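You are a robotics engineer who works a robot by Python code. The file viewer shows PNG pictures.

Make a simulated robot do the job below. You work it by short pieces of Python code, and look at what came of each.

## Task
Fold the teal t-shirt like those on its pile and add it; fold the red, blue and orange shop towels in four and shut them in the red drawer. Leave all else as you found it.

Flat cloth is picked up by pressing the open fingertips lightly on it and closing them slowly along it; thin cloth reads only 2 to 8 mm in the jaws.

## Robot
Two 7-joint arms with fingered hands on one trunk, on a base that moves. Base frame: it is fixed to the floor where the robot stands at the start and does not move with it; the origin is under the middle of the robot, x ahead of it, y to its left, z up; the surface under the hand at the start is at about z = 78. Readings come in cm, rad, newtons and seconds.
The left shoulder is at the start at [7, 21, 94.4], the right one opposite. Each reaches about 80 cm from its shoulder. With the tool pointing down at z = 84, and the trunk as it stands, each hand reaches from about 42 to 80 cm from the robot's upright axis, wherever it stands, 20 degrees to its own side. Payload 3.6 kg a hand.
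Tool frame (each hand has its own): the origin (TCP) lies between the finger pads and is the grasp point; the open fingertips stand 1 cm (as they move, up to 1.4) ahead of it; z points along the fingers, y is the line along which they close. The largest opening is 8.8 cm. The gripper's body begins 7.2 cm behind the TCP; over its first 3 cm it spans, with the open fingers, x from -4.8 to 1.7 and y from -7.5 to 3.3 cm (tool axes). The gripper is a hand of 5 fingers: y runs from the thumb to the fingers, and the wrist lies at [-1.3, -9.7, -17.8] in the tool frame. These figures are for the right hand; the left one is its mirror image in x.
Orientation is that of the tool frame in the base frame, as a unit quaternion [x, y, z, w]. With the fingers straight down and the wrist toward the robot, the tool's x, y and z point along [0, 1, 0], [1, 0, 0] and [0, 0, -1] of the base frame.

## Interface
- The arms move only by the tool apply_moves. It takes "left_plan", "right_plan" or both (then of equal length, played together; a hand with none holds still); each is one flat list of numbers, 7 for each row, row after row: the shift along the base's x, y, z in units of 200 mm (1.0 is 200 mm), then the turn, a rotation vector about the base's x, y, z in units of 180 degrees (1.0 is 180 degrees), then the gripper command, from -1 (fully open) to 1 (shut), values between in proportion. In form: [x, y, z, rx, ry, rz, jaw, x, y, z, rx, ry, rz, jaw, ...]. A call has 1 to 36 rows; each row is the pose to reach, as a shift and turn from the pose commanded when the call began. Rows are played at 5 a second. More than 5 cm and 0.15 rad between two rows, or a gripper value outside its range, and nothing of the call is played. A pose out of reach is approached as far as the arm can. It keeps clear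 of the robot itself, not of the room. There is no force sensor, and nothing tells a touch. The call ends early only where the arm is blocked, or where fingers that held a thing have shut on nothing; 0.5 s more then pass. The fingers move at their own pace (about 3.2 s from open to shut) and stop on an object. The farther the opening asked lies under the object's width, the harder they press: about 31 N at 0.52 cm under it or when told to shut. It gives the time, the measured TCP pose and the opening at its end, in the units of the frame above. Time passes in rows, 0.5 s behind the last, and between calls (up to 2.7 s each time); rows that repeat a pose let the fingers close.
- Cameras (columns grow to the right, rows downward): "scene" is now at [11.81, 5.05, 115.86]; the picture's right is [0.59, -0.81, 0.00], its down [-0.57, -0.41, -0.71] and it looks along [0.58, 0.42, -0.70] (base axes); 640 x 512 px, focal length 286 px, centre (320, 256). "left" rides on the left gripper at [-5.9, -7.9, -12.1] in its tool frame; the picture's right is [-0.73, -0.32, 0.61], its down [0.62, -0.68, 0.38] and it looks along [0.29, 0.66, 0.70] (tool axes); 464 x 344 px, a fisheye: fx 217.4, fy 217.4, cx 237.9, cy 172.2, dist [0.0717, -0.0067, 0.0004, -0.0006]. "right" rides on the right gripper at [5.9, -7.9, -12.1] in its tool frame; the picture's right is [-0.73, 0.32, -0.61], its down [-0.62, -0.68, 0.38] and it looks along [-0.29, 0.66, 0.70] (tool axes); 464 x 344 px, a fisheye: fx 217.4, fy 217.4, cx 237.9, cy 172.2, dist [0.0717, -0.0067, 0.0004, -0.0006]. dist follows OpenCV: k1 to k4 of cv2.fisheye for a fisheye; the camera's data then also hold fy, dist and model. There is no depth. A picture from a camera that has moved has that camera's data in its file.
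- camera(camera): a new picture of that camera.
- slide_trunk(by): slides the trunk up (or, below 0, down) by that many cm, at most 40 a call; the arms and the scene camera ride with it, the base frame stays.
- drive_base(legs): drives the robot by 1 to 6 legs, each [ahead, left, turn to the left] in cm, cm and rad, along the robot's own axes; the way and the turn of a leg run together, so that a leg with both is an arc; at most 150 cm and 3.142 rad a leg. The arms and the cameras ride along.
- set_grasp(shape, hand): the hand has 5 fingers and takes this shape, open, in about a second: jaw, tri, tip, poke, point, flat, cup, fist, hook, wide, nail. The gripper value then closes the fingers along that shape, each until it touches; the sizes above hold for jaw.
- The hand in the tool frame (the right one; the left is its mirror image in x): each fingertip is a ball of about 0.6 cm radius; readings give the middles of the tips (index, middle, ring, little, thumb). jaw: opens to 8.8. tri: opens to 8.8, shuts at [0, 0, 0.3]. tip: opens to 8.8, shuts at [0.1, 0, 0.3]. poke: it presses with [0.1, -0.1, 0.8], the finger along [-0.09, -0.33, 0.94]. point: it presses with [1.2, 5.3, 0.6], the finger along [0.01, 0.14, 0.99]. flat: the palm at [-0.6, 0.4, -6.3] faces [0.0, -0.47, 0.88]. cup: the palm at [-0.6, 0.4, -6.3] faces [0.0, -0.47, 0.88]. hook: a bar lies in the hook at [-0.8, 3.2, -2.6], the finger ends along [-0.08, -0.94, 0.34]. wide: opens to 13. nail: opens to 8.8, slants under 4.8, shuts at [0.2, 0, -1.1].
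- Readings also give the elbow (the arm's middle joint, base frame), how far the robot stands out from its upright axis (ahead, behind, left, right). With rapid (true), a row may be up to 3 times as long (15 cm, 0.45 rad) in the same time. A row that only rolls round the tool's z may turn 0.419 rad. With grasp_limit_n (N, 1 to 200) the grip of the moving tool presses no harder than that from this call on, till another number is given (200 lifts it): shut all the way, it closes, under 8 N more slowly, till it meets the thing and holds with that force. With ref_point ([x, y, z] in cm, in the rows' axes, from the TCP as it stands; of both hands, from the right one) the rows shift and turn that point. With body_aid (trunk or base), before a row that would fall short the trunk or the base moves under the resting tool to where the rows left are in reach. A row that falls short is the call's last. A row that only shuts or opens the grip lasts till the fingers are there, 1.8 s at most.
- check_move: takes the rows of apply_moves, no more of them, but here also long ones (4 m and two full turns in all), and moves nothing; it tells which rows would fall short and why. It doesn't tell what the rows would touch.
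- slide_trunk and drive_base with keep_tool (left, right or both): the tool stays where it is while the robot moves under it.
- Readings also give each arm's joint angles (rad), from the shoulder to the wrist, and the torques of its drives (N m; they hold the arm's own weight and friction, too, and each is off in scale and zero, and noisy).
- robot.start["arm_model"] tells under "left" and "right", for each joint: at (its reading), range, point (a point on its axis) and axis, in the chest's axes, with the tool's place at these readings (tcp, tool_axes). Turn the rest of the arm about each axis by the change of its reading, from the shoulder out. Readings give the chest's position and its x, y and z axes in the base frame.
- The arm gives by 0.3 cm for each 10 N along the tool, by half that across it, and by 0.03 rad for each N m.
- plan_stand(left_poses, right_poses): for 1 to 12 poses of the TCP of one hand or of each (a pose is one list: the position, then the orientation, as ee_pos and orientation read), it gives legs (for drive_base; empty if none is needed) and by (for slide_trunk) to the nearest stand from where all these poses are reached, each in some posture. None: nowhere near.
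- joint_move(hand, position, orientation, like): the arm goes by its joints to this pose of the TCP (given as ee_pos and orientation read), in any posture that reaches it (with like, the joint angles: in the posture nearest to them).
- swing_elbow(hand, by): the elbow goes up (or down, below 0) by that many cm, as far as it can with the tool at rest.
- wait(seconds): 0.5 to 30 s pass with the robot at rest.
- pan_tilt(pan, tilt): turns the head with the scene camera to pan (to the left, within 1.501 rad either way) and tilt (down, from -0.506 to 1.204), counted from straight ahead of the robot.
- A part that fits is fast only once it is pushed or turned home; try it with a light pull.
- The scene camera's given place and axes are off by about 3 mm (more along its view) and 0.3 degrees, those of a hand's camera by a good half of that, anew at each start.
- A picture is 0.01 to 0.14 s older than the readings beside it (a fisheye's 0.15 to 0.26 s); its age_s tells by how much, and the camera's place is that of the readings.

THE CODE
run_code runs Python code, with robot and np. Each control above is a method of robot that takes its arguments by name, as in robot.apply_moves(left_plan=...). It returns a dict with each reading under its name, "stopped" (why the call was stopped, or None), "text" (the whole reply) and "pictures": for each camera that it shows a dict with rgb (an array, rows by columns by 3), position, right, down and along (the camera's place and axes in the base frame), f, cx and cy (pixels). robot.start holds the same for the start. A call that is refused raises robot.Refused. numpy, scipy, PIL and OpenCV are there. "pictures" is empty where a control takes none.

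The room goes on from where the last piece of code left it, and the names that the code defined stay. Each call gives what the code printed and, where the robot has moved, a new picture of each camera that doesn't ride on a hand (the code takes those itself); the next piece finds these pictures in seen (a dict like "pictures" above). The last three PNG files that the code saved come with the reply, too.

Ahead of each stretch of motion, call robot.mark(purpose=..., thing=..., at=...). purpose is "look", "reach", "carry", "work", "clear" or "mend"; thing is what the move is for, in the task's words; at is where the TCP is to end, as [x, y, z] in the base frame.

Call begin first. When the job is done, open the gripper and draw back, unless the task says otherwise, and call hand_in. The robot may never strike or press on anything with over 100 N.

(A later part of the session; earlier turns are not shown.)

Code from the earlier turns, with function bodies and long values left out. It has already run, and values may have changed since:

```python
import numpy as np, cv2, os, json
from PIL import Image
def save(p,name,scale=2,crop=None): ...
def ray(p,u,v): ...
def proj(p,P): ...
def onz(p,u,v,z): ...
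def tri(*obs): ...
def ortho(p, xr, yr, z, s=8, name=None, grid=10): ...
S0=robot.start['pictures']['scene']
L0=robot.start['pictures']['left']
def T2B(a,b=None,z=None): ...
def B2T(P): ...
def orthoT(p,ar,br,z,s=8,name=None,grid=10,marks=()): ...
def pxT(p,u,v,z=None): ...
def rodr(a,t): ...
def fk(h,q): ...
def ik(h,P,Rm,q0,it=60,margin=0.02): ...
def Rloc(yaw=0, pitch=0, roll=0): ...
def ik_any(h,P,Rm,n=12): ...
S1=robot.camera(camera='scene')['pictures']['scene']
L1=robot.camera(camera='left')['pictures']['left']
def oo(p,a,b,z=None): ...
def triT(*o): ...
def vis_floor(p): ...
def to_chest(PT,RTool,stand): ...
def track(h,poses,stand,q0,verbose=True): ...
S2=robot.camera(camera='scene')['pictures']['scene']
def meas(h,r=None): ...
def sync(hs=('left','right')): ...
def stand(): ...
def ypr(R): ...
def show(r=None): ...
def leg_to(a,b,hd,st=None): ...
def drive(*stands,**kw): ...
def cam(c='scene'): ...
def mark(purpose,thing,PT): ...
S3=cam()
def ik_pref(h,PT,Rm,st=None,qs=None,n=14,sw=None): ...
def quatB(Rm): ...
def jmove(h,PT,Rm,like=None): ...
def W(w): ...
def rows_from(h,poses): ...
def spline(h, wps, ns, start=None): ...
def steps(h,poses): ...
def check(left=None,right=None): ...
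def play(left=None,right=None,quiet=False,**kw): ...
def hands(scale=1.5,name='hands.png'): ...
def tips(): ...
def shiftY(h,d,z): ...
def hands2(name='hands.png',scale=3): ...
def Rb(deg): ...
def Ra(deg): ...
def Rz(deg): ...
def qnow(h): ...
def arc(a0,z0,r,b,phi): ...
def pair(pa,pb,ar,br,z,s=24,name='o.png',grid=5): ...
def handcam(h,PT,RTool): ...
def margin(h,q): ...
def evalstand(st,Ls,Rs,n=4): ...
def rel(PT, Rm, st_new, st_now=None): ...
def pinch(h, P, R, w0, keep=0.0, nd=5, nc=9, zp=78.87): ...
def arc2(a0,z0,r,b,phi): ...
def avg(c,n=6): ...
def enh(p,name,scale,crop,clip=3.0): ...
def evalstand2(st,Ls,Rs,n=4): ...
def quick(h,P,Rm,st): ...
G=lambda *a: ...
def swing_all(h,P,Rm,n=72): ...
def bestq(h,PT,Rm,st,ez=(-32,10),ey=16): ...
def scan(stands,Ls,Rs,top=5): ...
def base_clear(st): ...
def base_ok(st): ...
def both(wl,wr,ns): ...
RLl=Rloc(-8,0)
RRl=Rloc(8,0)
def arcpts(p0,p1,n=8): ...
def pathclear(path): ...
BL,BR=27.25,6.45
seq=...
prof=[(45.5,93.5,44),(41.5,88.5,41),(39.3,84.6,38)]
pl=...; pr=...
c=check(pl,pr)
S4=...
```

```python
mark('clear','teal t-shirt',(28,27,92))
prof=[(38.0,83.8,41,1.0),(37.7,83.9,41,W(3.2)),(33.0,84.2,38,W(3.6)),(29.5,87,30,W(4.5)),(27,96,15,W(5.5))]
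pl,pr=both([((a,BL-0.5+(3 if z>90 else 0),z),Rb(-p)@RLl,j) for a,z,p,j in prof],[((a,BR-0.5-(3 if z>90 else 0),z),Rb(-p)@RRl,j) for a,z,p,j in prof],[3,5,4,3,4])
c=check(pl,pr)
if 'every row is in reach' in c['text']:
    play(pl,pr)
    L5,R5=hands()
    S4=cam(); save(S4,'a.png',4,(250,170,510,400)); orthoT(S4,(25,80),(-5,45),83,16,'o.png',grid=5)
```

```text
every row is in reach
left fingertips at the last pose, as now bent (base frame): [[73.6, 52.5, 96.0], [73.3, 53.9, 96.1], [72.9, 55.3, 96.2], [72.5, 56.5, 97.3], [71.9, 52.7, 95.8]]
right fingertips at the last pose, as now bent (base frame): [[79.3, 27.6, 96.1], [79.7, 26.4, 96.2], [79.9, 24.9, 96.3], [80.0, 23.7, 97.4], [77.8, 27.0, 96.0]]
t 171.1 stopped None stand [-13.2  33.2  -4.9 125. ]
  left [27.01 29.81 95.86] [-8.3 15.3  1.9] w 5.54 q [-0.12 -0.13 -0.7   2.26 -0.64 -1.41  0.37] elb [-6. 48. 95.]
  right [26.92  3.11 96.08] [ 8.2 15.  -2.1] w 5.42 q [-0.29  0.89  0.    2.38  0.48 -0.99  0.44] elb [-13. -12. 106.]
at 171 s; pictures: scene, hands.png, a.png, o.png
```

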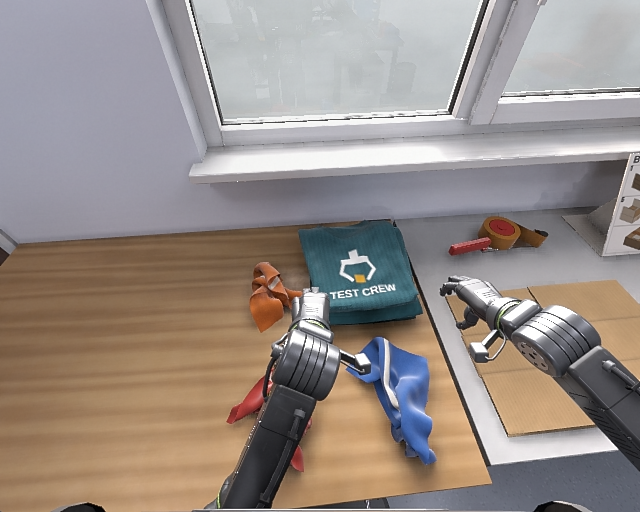

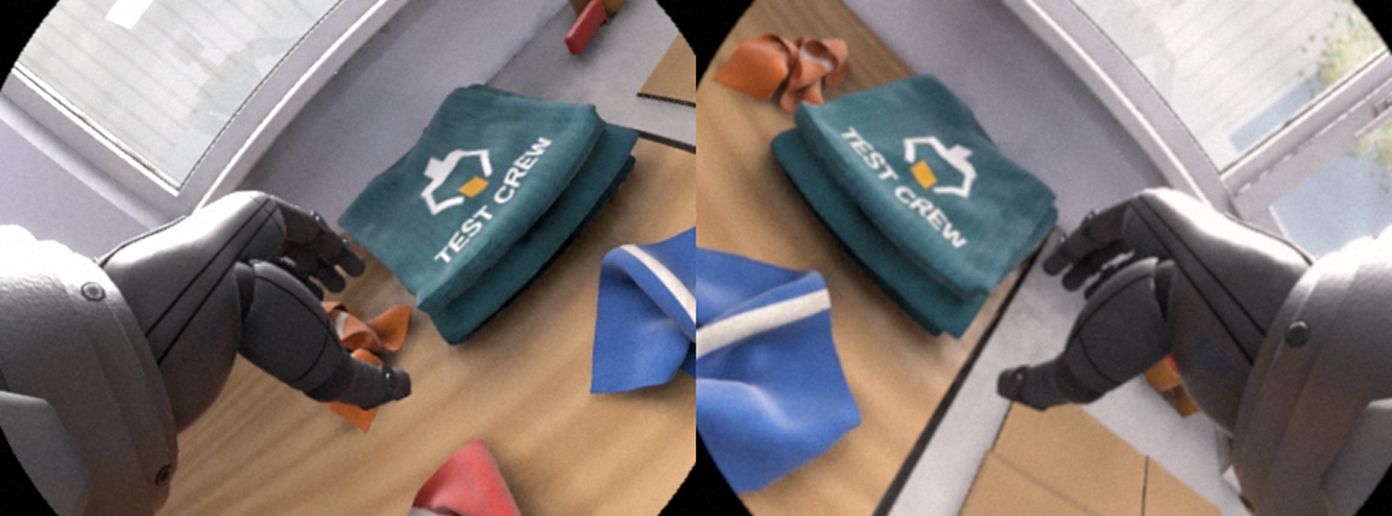

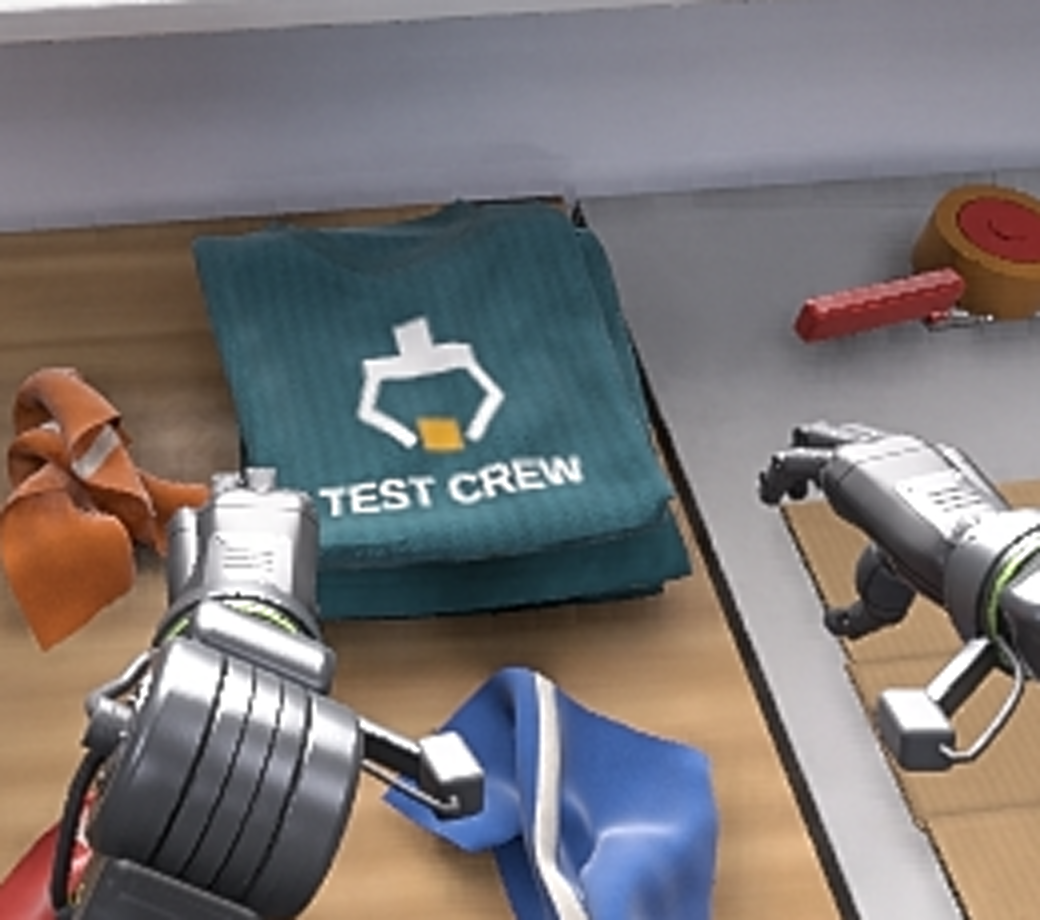

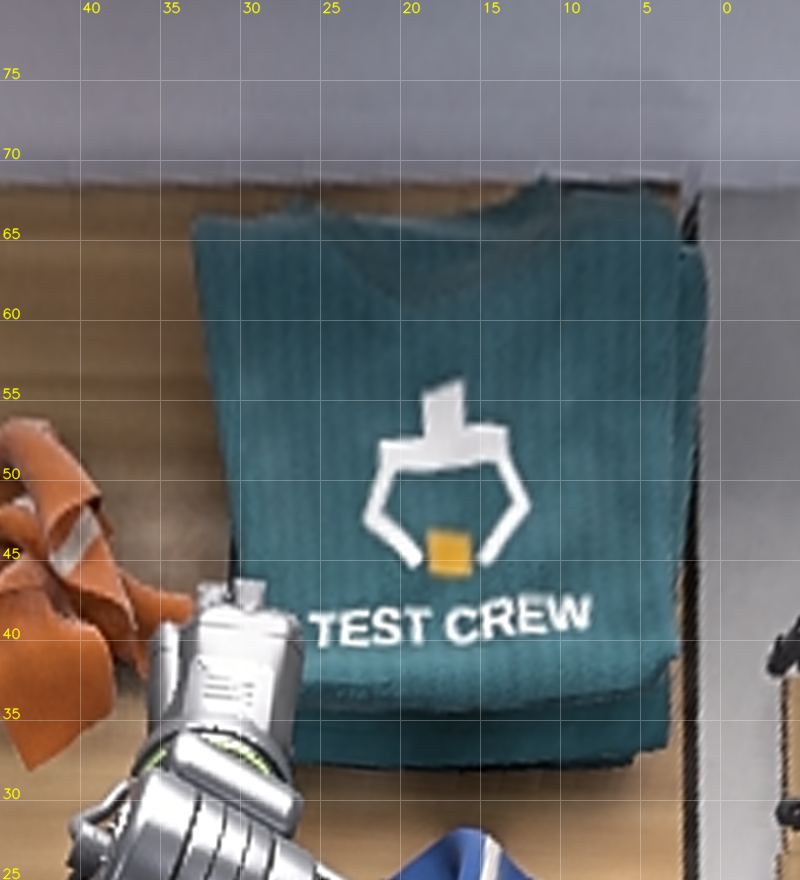

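```python
print('yellow',triT((S4,360.3,278.8),(L5,315,124),(R5,151,116)))
print('logo top',triT((S4,352.5,252),(L5,290,111),(R5,177,102)))
print('far left corner',triT((S4,298.7,230),(L5,226,147),(R5,152,49)))
print('far right corner',triT((S4,390,221.5),(L5,306,58),(R5,238,130)))
print('near right corner',triT((S4,418,294),(L5,395,71),(R5,193,196)))
pair(L5,R5,(28,75),(-4,40),84,14)
save(L5,'a.png',5,(215,40,440,240))
```

```text
yellow (array([44.4, 17.3, 84.2]), [0.9, 1.8, 0.8])
logo top (array([53.7, 17.6, 84.3]), [0.6, 0.7, 1.0])
far left corner (array([62.8, 32.9, 85. ]), [2.5, 1.3, 4.2])
far right corner (array([63.4,  4.4, 85.9]), [1.5, 2.1, 2.4])
near right corner (array([38. ,  3.7, 84.6]), [1.1, 2.1, 1.6])
at 171 s; pictures: o.png, a.png
```

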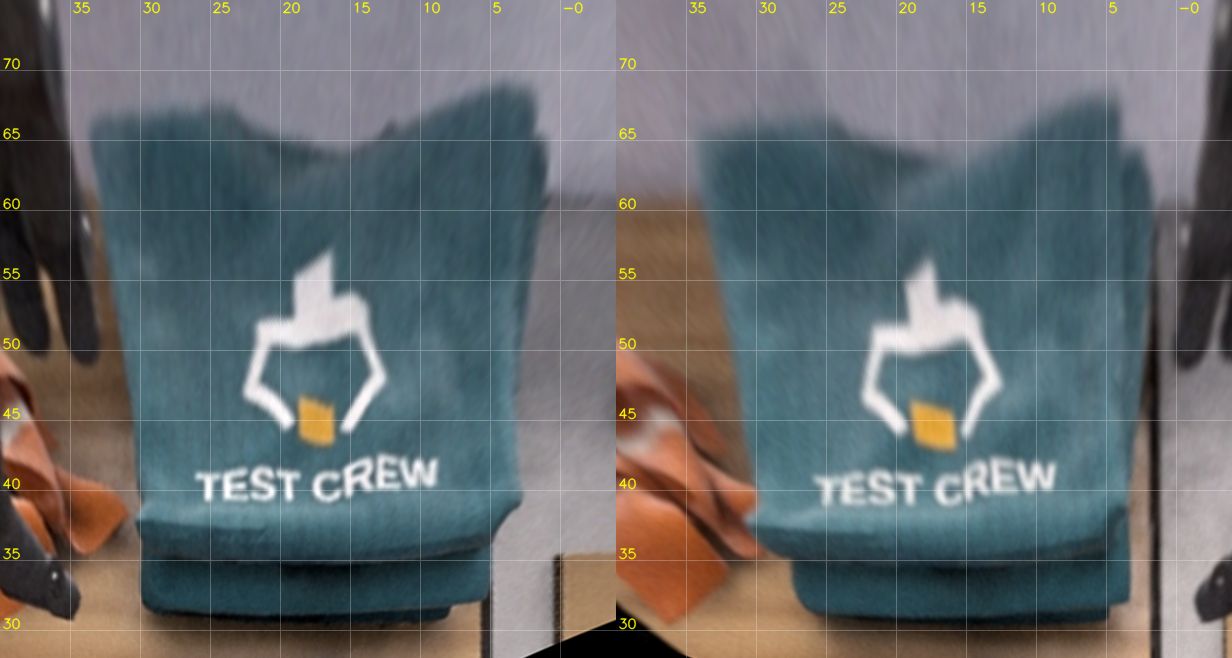

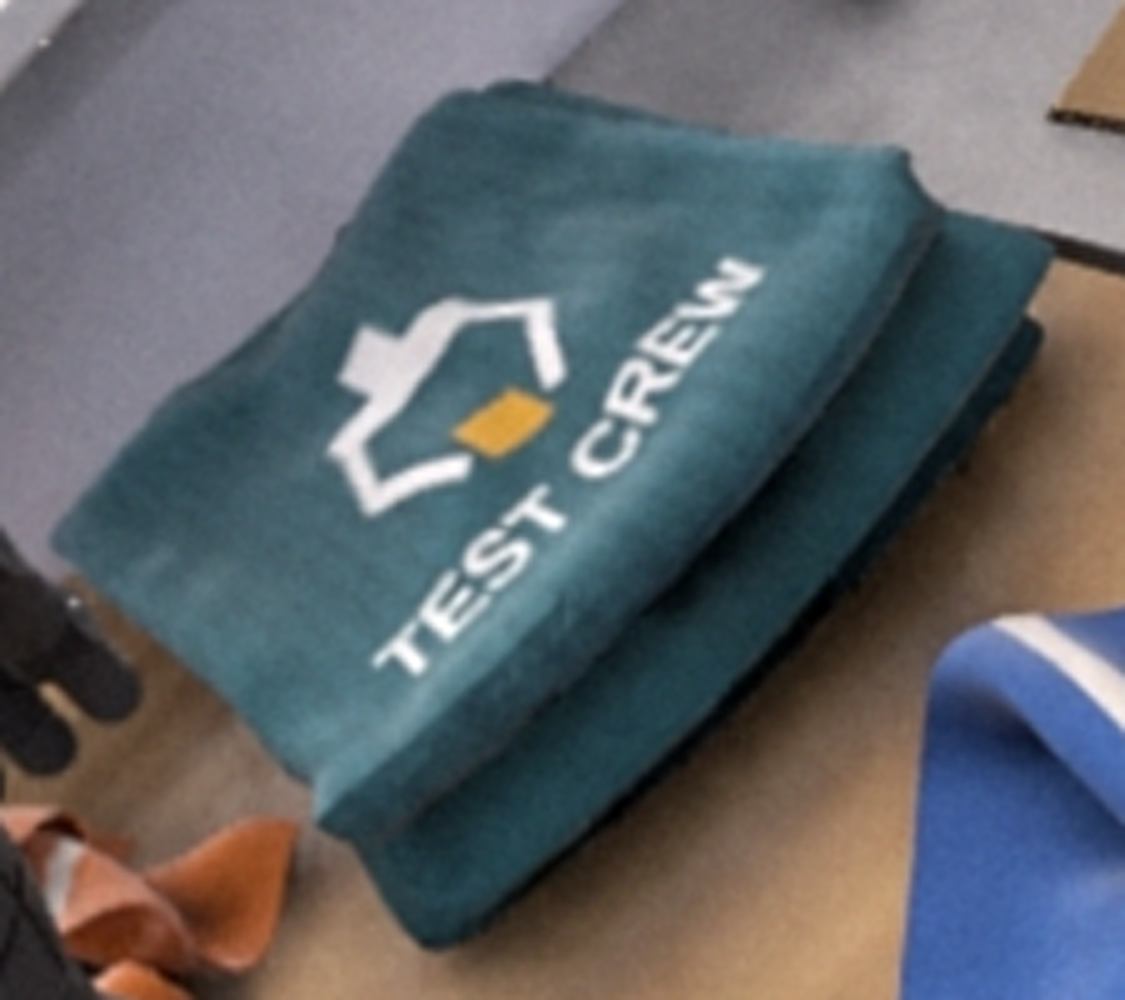

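```python
SP,LP,RP=S4,L5,R5
save(S3,'a.png',6,(425,330,610,385))
print('handle R',triT((S0,288,260),(L0,295,125),(L1,337,185),(S3,560,366)))
print('handle L',triT((S0,238,245),(L0,236,194),(L1,297,225),(S3,507,366)))
print('front low left',triT((S3,434,358),(S1,218,285)))
print('front low right',triT((S0,353,280),(L0,344,66),(S1,347,333)))
save(L0,'b.png',6,(210,70,330,210))
pair(SP,R5,(0,38),(0,30),80,22)
```

```text
handle R (array([-2.6, 22.7, 67.9]), [2.2, 1.3, 2.5, 1.4])
handle L (array([-2.6, 36.1, 68.3]), [1.1, 0.1, 2.0, 1.3])
front low left (array([ 0.2, 52.4, 65.6]), [0.3, 0.2])
front low right (array([ 1.5,  7. , 63.6]), [0.4, 0.3, 0.3])
at 171 s; pictures: a.png, b.png, o.png
```

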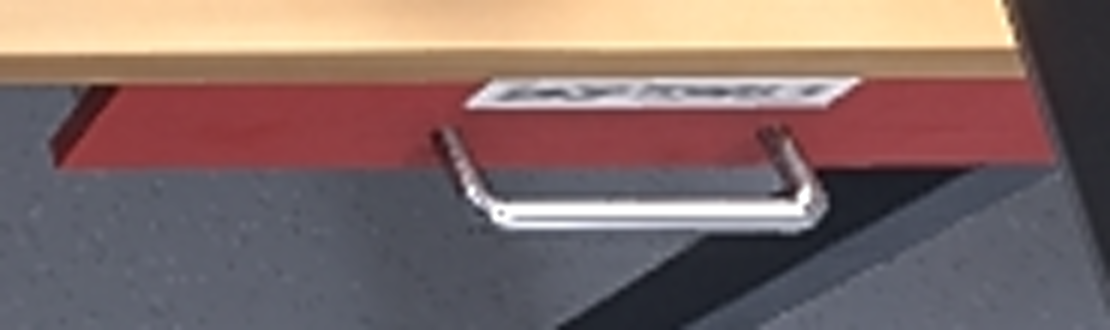

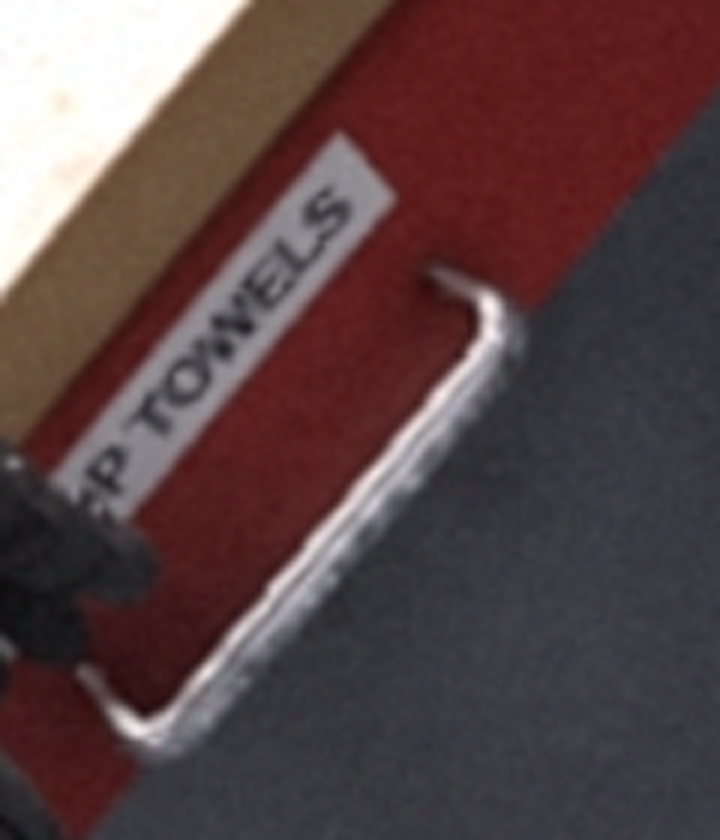

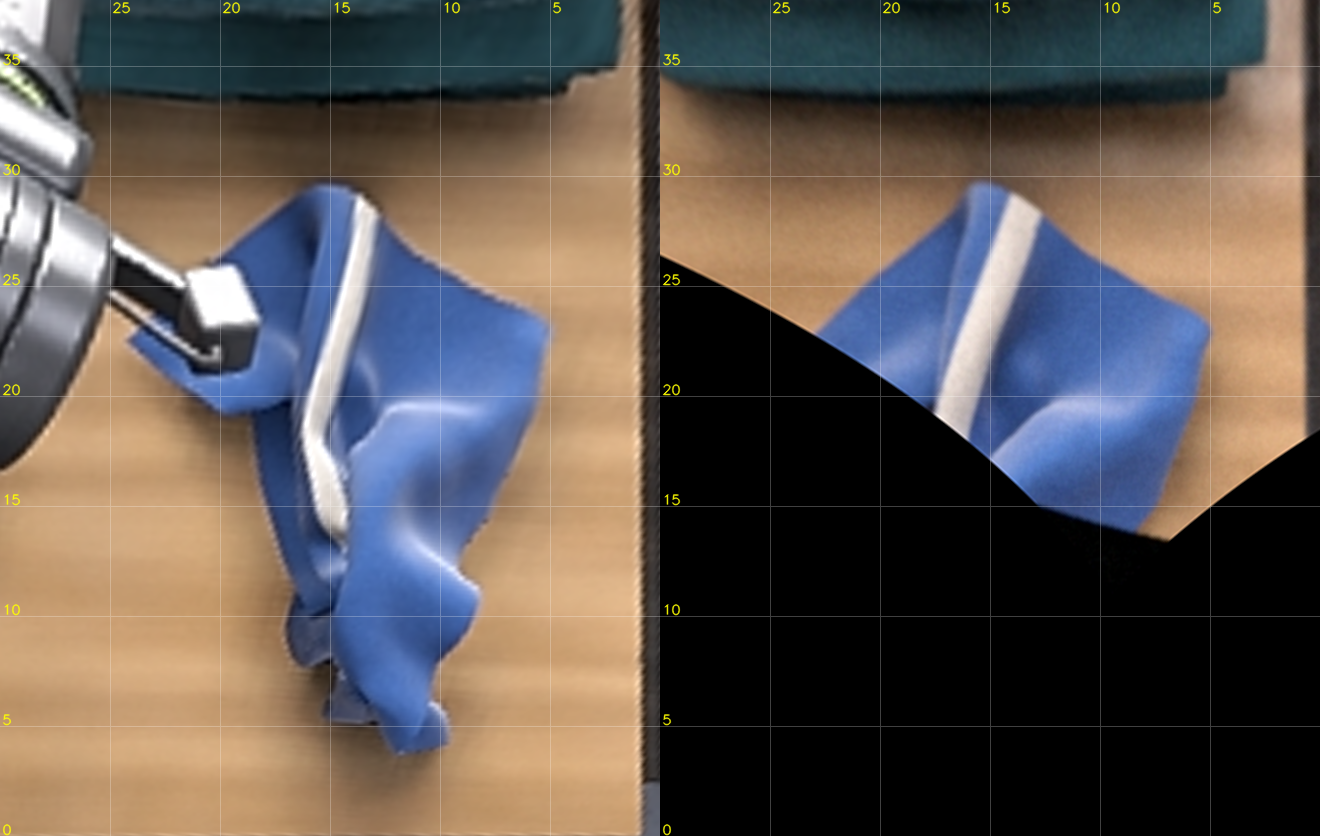

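```python
SQ=dict(seq[0]); SQ['rgb']=np.mean([q['rgb'] for q in seq],0).astype(np.uint8)
def multi(ps,ar,br,z,s,name='o.png',grid=5,cols=None,marks=()):
    ims=[]
    for p in ps:
        orthoT(p,ar,br,z,s,'_1.png',grid,marks); ims.append(np.array(Image.open('_1.png')))
    os.remove('_1.png'); cols=cols or len(ims)
    while len(ims)%cols: ims.append(np.zeros_like(ims[0]))
    Image.fromarray(np.vstack([np.hstack(ims[i:i+cols]) for i in range(0,len(ims),cols)])).save(name)
multi([SQ,S3,S1,S2],(0,30),(24,54),79.5,20,'o.png',cols=2)
multi([SQ,S3,S1,S2],(30,62),(27,53),79.5,20,'b.png',cols=2)
save(SQ,'a.png',6,(215,250,445,480))
```

```text
at 171 s; pictures: o.png, b.png, a.png
```

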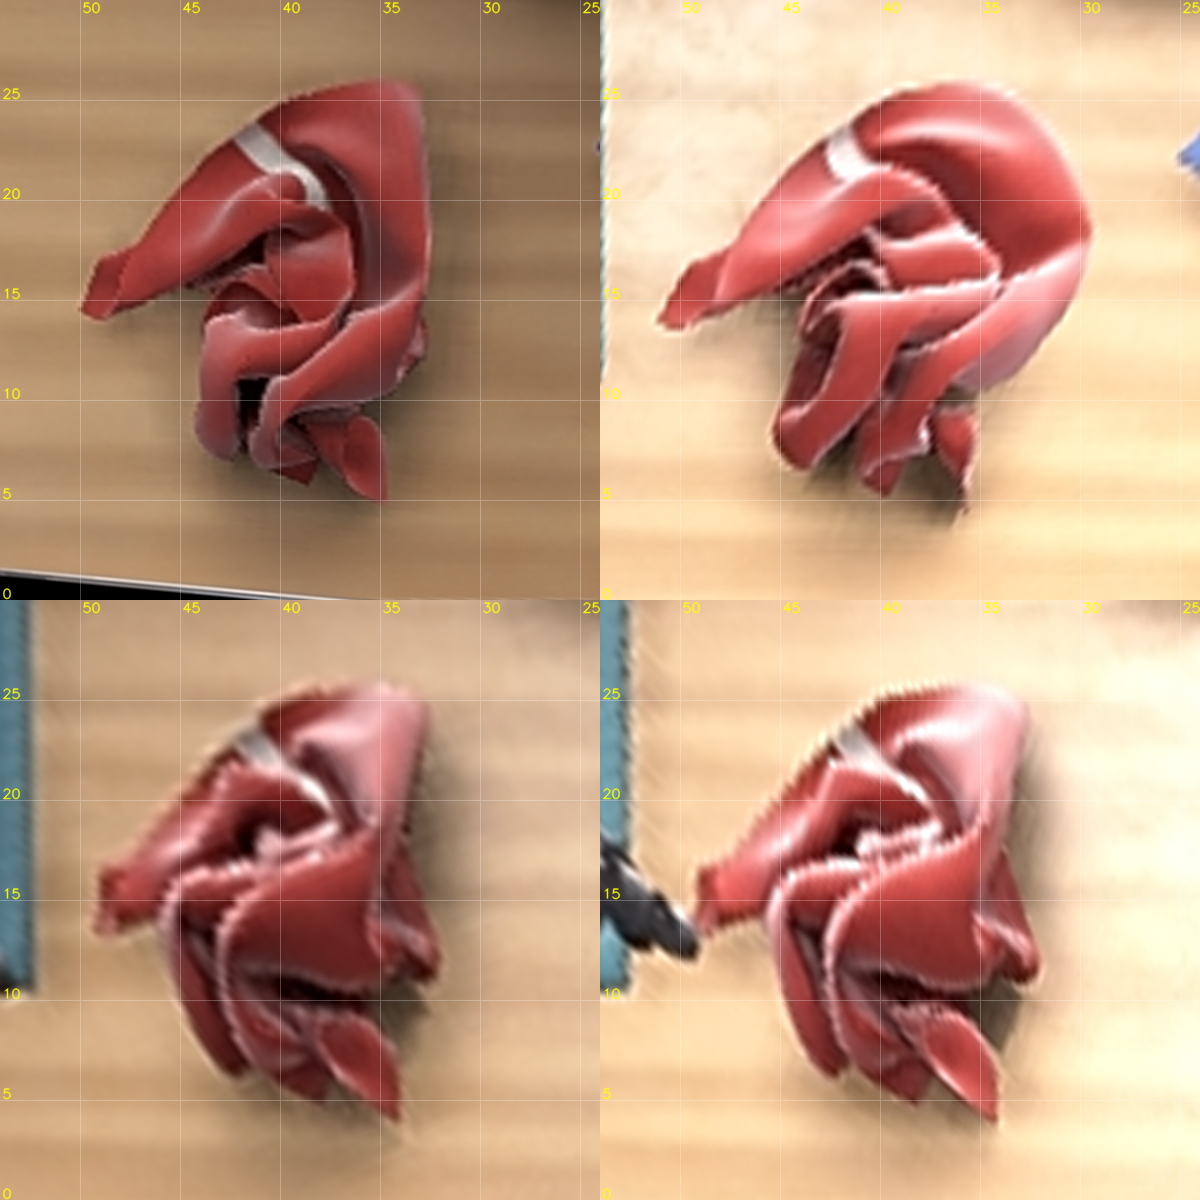

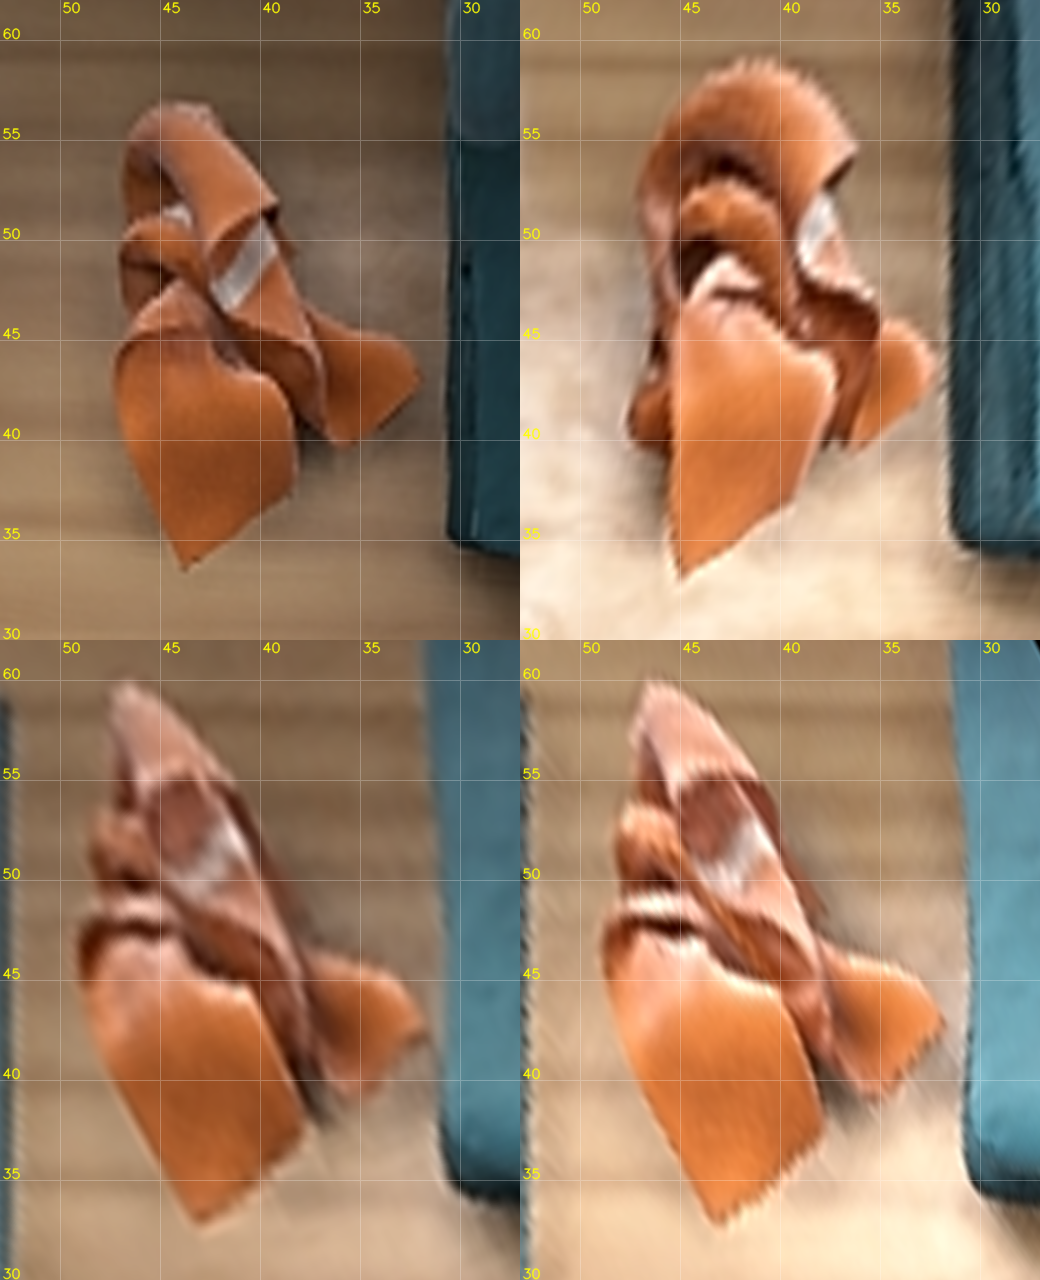

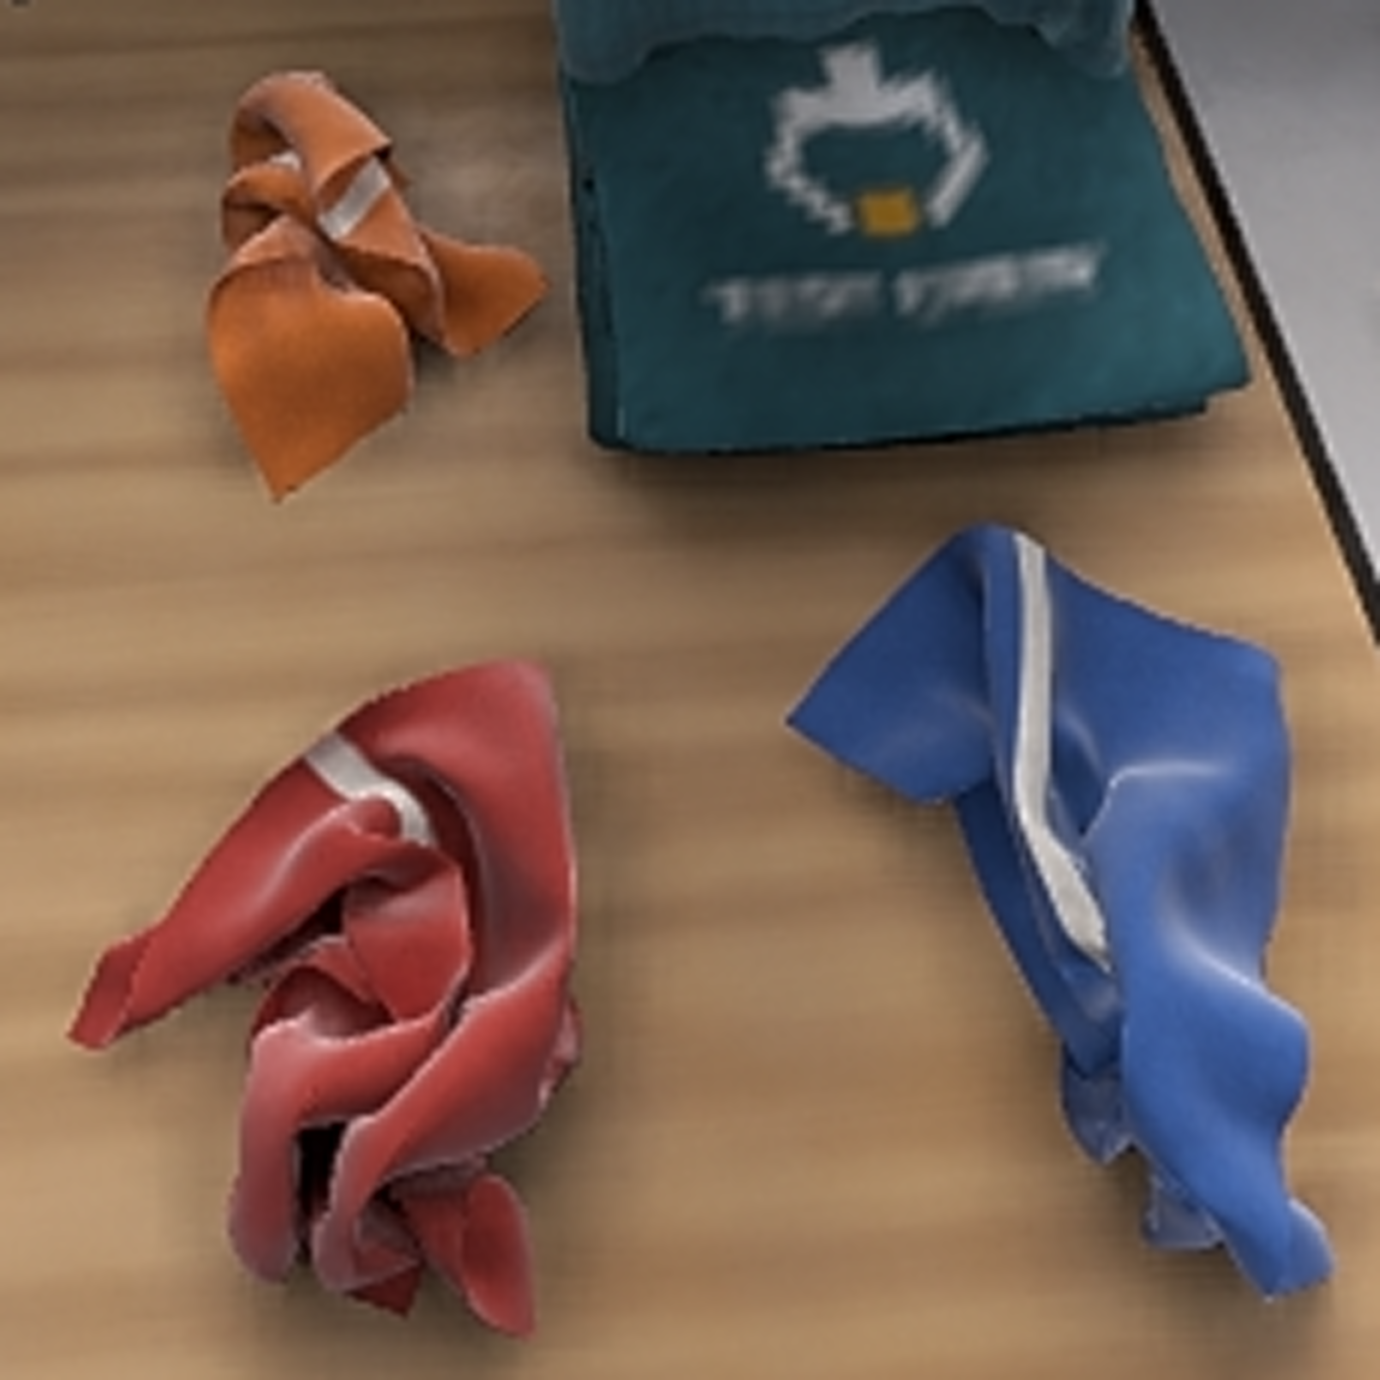

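```python
mark('reach','red shop towel',(15,48.5,86))
drive((-33,55,0))
Rg=Rloc(-57,0)
pl=spline('left',[((14.8,49,86.5),Rg,W(5))],[8]); pr=spline('right',[((14,18,96),Rloc(50,10),W(6))],[8])
c=check(pl,pr)
if 'every row is in reach' in c['text']:
    play(pl,pr)
    L5,R5=hands()
    S4=cam(); multi([S4,L5,R5,SQ],(0,30),(26,56),79,20,'o.png',cols=2)
```

```text
t 173.8 stopped None stand [-33.1  54.8  -0.2 125. ]
  left [ 7.56 54.99 95.83] [-3.4 15.3  2.1] w 5.54 q [-0.12 -0.13 -0.7   2.26 -0.65 -1.41  0.37] elb [-27.  70.  95.]
  right [ 9.76 28.34 96.05] [13.  15.  -2.1] w 5.44 q [-0.29  0.89  0.01  2.38  0.48 -0.99  0.44] elb [-29.  10. 106.]
every row is in reach
left fingertips at the last pose, as now bent (base frame): [[58.4, 66.3, 86.2], [59.4, 67.4, 86.1], [60.4, 68.2, 86.5], [61.3, 69.2, 87.5], [53.9, 71.3, 86.2]]
right fingertips at the last pose, as now bent (base frame): [[63.4, 41.8, 96.3], [64.7, 41.1, 96.3], [66.0, 40.5, 96.6], [67.1, 40.0, 97.6], [60.8, 35.7, 95.2]]
t 176.7 stopped None stand [-33.1  54.8  -0.2 125. ]
  left [14.74 49.02 86.53] [-56.9   0.1  -0.3] w 4.99 q [ 0.55  0.21 -0.9   1.63  0.61 -1.16 -0.07] elb [ -8.  80. 100.]
  right [13.96 18.1  95.99] [50.2 10.   0.1] w 5.98 q [ 0.06  1.22 -0.15  1.7   1.83 -0.95 -0.92] elb [-23.   5. 114.]
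at 177 s; pictures: scene, hands.png, o.png
```

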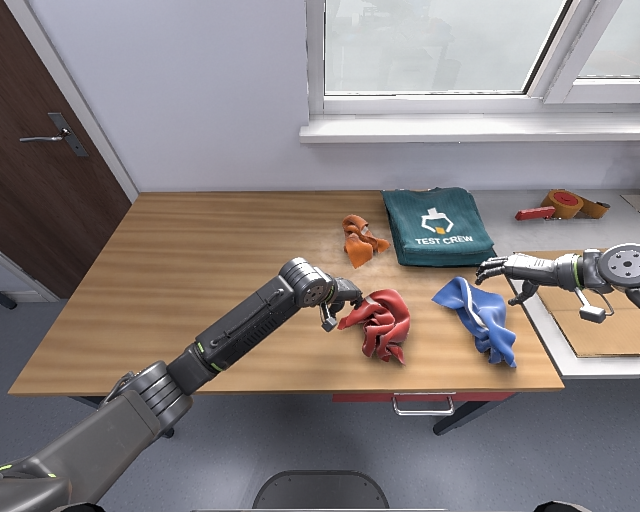

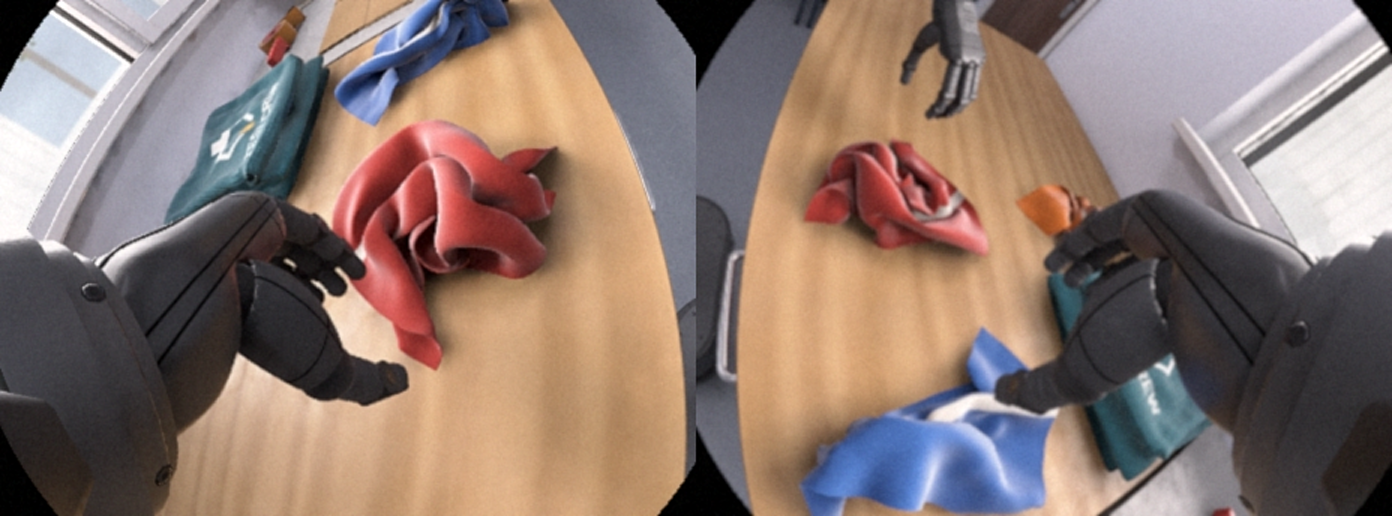

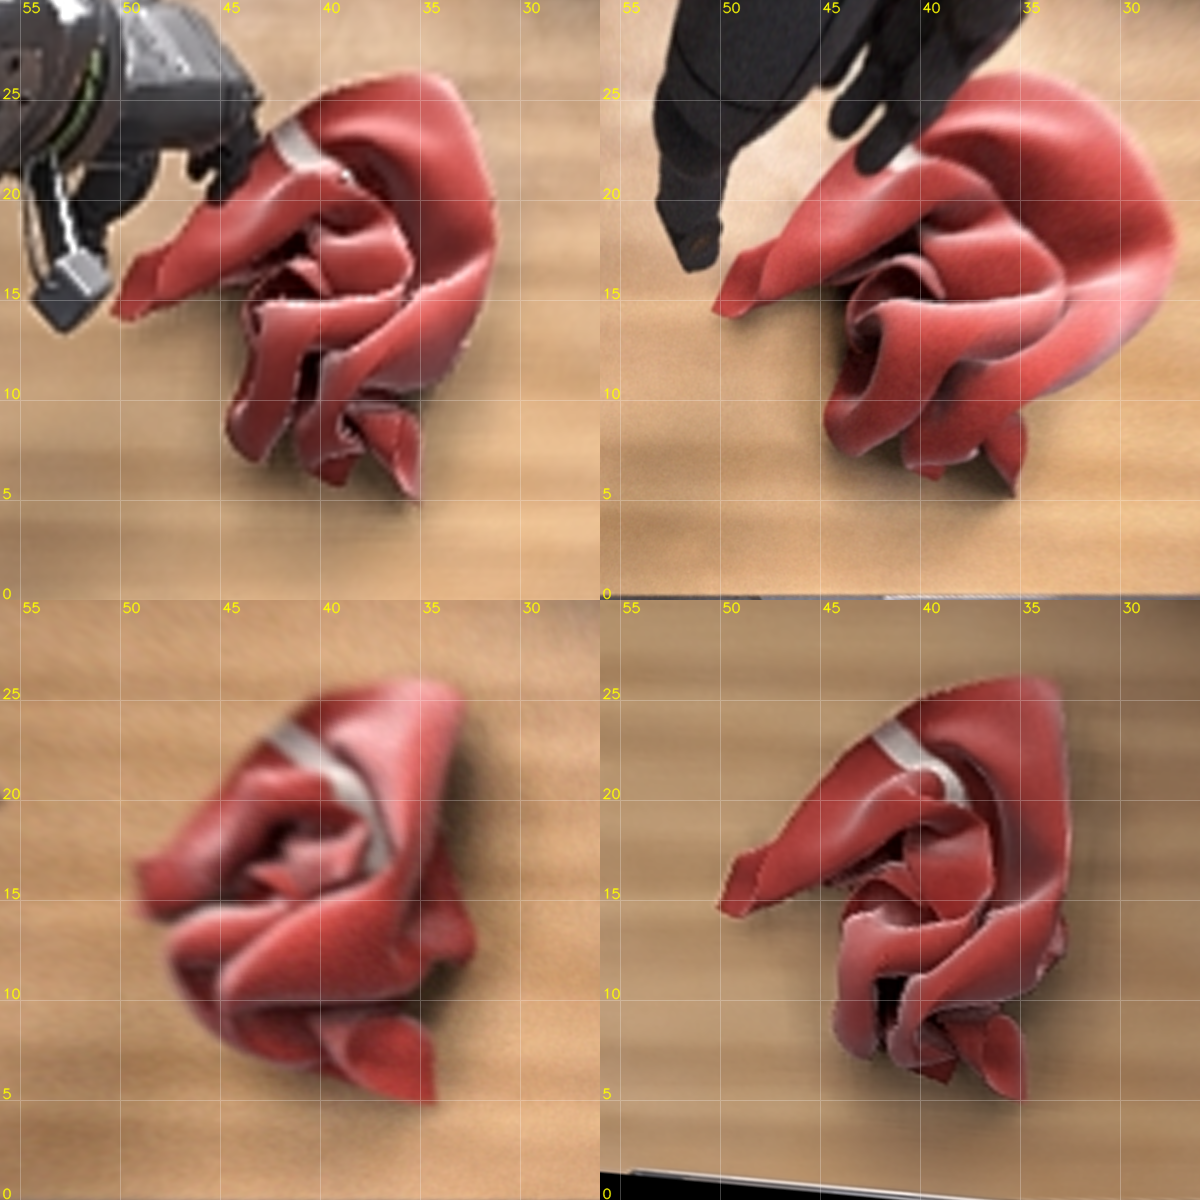

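```python
L5=avg('left',5); R5=avg('right',5)
enh(L5,'a.png',6,(215,70,385,255),2.0); enh(R5,'b.png',8,(62,82,205,180),2.0)
print('c1',triT(oo(S4,14.3,50.4,79),oo(L5,14.4,50.4,79),oo(SQ,14.5,50.2,79)))
print('c2',triT(oo(S4,4.9,35.1,79),oo(L5,5.2,35.3,79),oo(R5,4.9,34.3,79),oo(SQ,5.0,34.8,79)))
```

```text
c1 (array([14.6, 50.4, 78.4]), [0.1, 0.3, 0.0])
c2 (array([ 5.1, 34.8, 78.4]), [0.5, 1.1, 1.0, 0.2])
at 177 s; pictures: a.png, b.png
```

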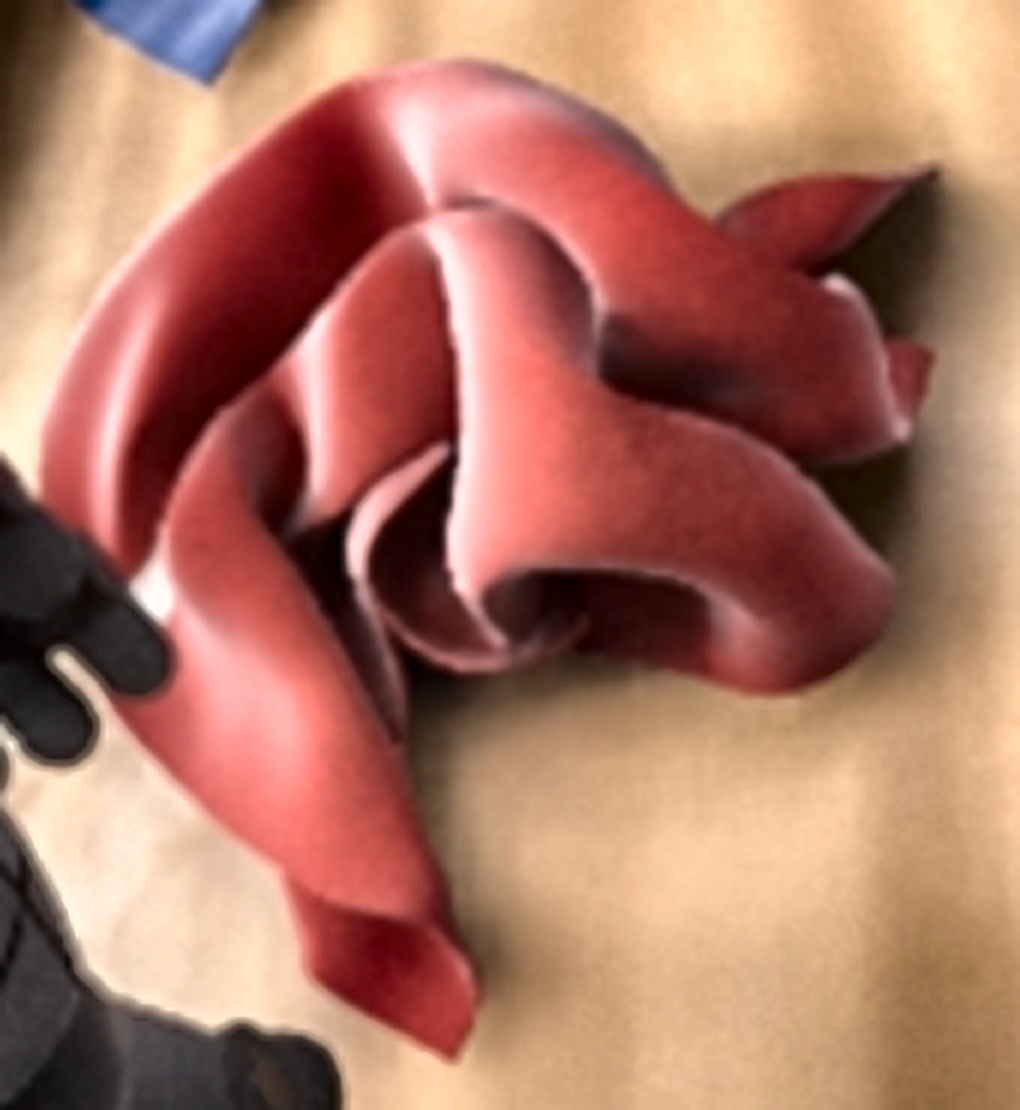

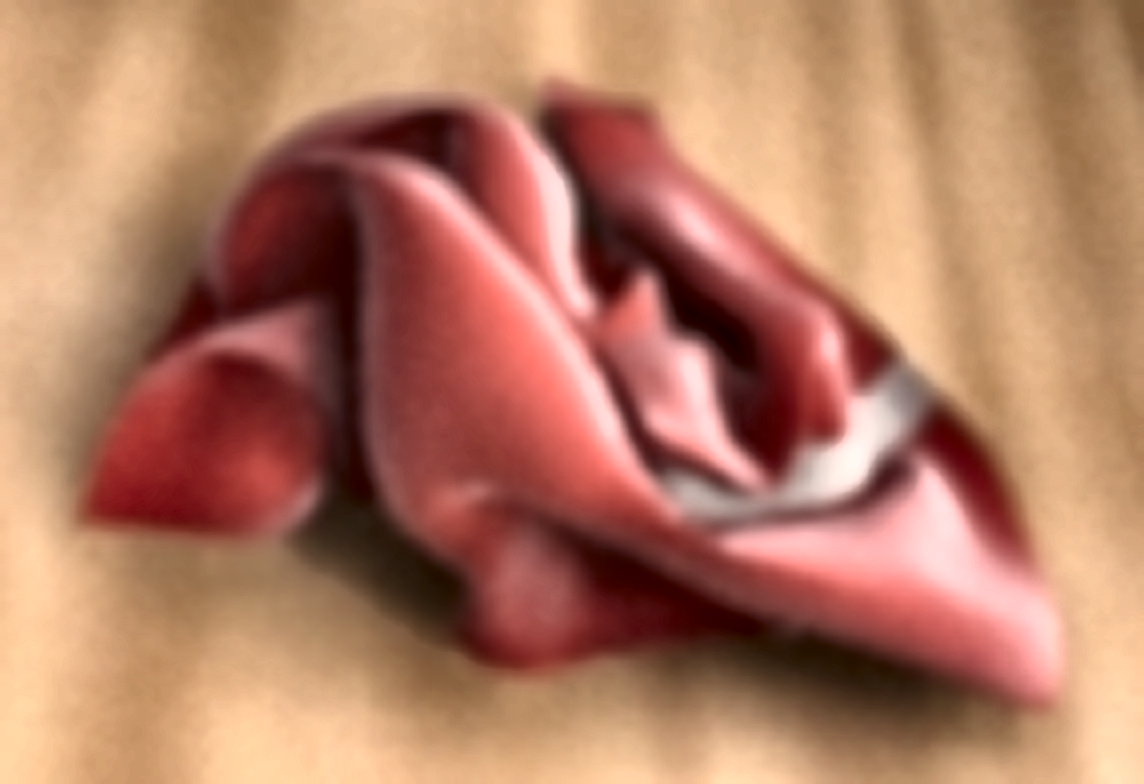

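```python
Rg=Rloc(-58,2)
pl=pinch('left',(15.3,48.7),Rg,4.6,0.4,nd=4,nc=8,zp=78.9)
play(pl,None,grasp_limit_n=12); tips()
L5,R5=hands2()
```

```text
t 181.9 stopped None stand [-33.1  54.8  -0.2 125. ]
  left [15.66 48.07 79.04] [-58.1   2.2  -0.1] w 0.79 q [ 0.51  0.16 -0.93  1.37  0.63 -0.9  -0.22] elb [-9. 79. 99.]
  right [13.95 18.11 96.  ] [50.2 10.2 -0. ] w 5.98 q [ 0.06  1.21 -0.15  1.7   1.83 -0.95 -0.92] elb [-22.   6. 114.]
   left [[-0.52, 0.71, 0.2], [0.9, 0.85, 0.2], [2.33, 0.6, 0.03], [3.59, 0.69, -1.01], [0.07, 0.18, -0.14]] [8.35, -0.86, 1.53, 2.75, 0.02, -0.1, 0.03]
   right [[0.43, 3.7, 0.33], [-0.87, 3.51, 0.35], [-2.45, 3.63, 0.05], [-3.48, 3.5, -1.08], [-0.01, -3.68, 0.31]] [6.22, 10.8, 4.37, 1.94, 0.31, 0.2, -0.13]
at 182 s; pictures: scene, hands.png
```

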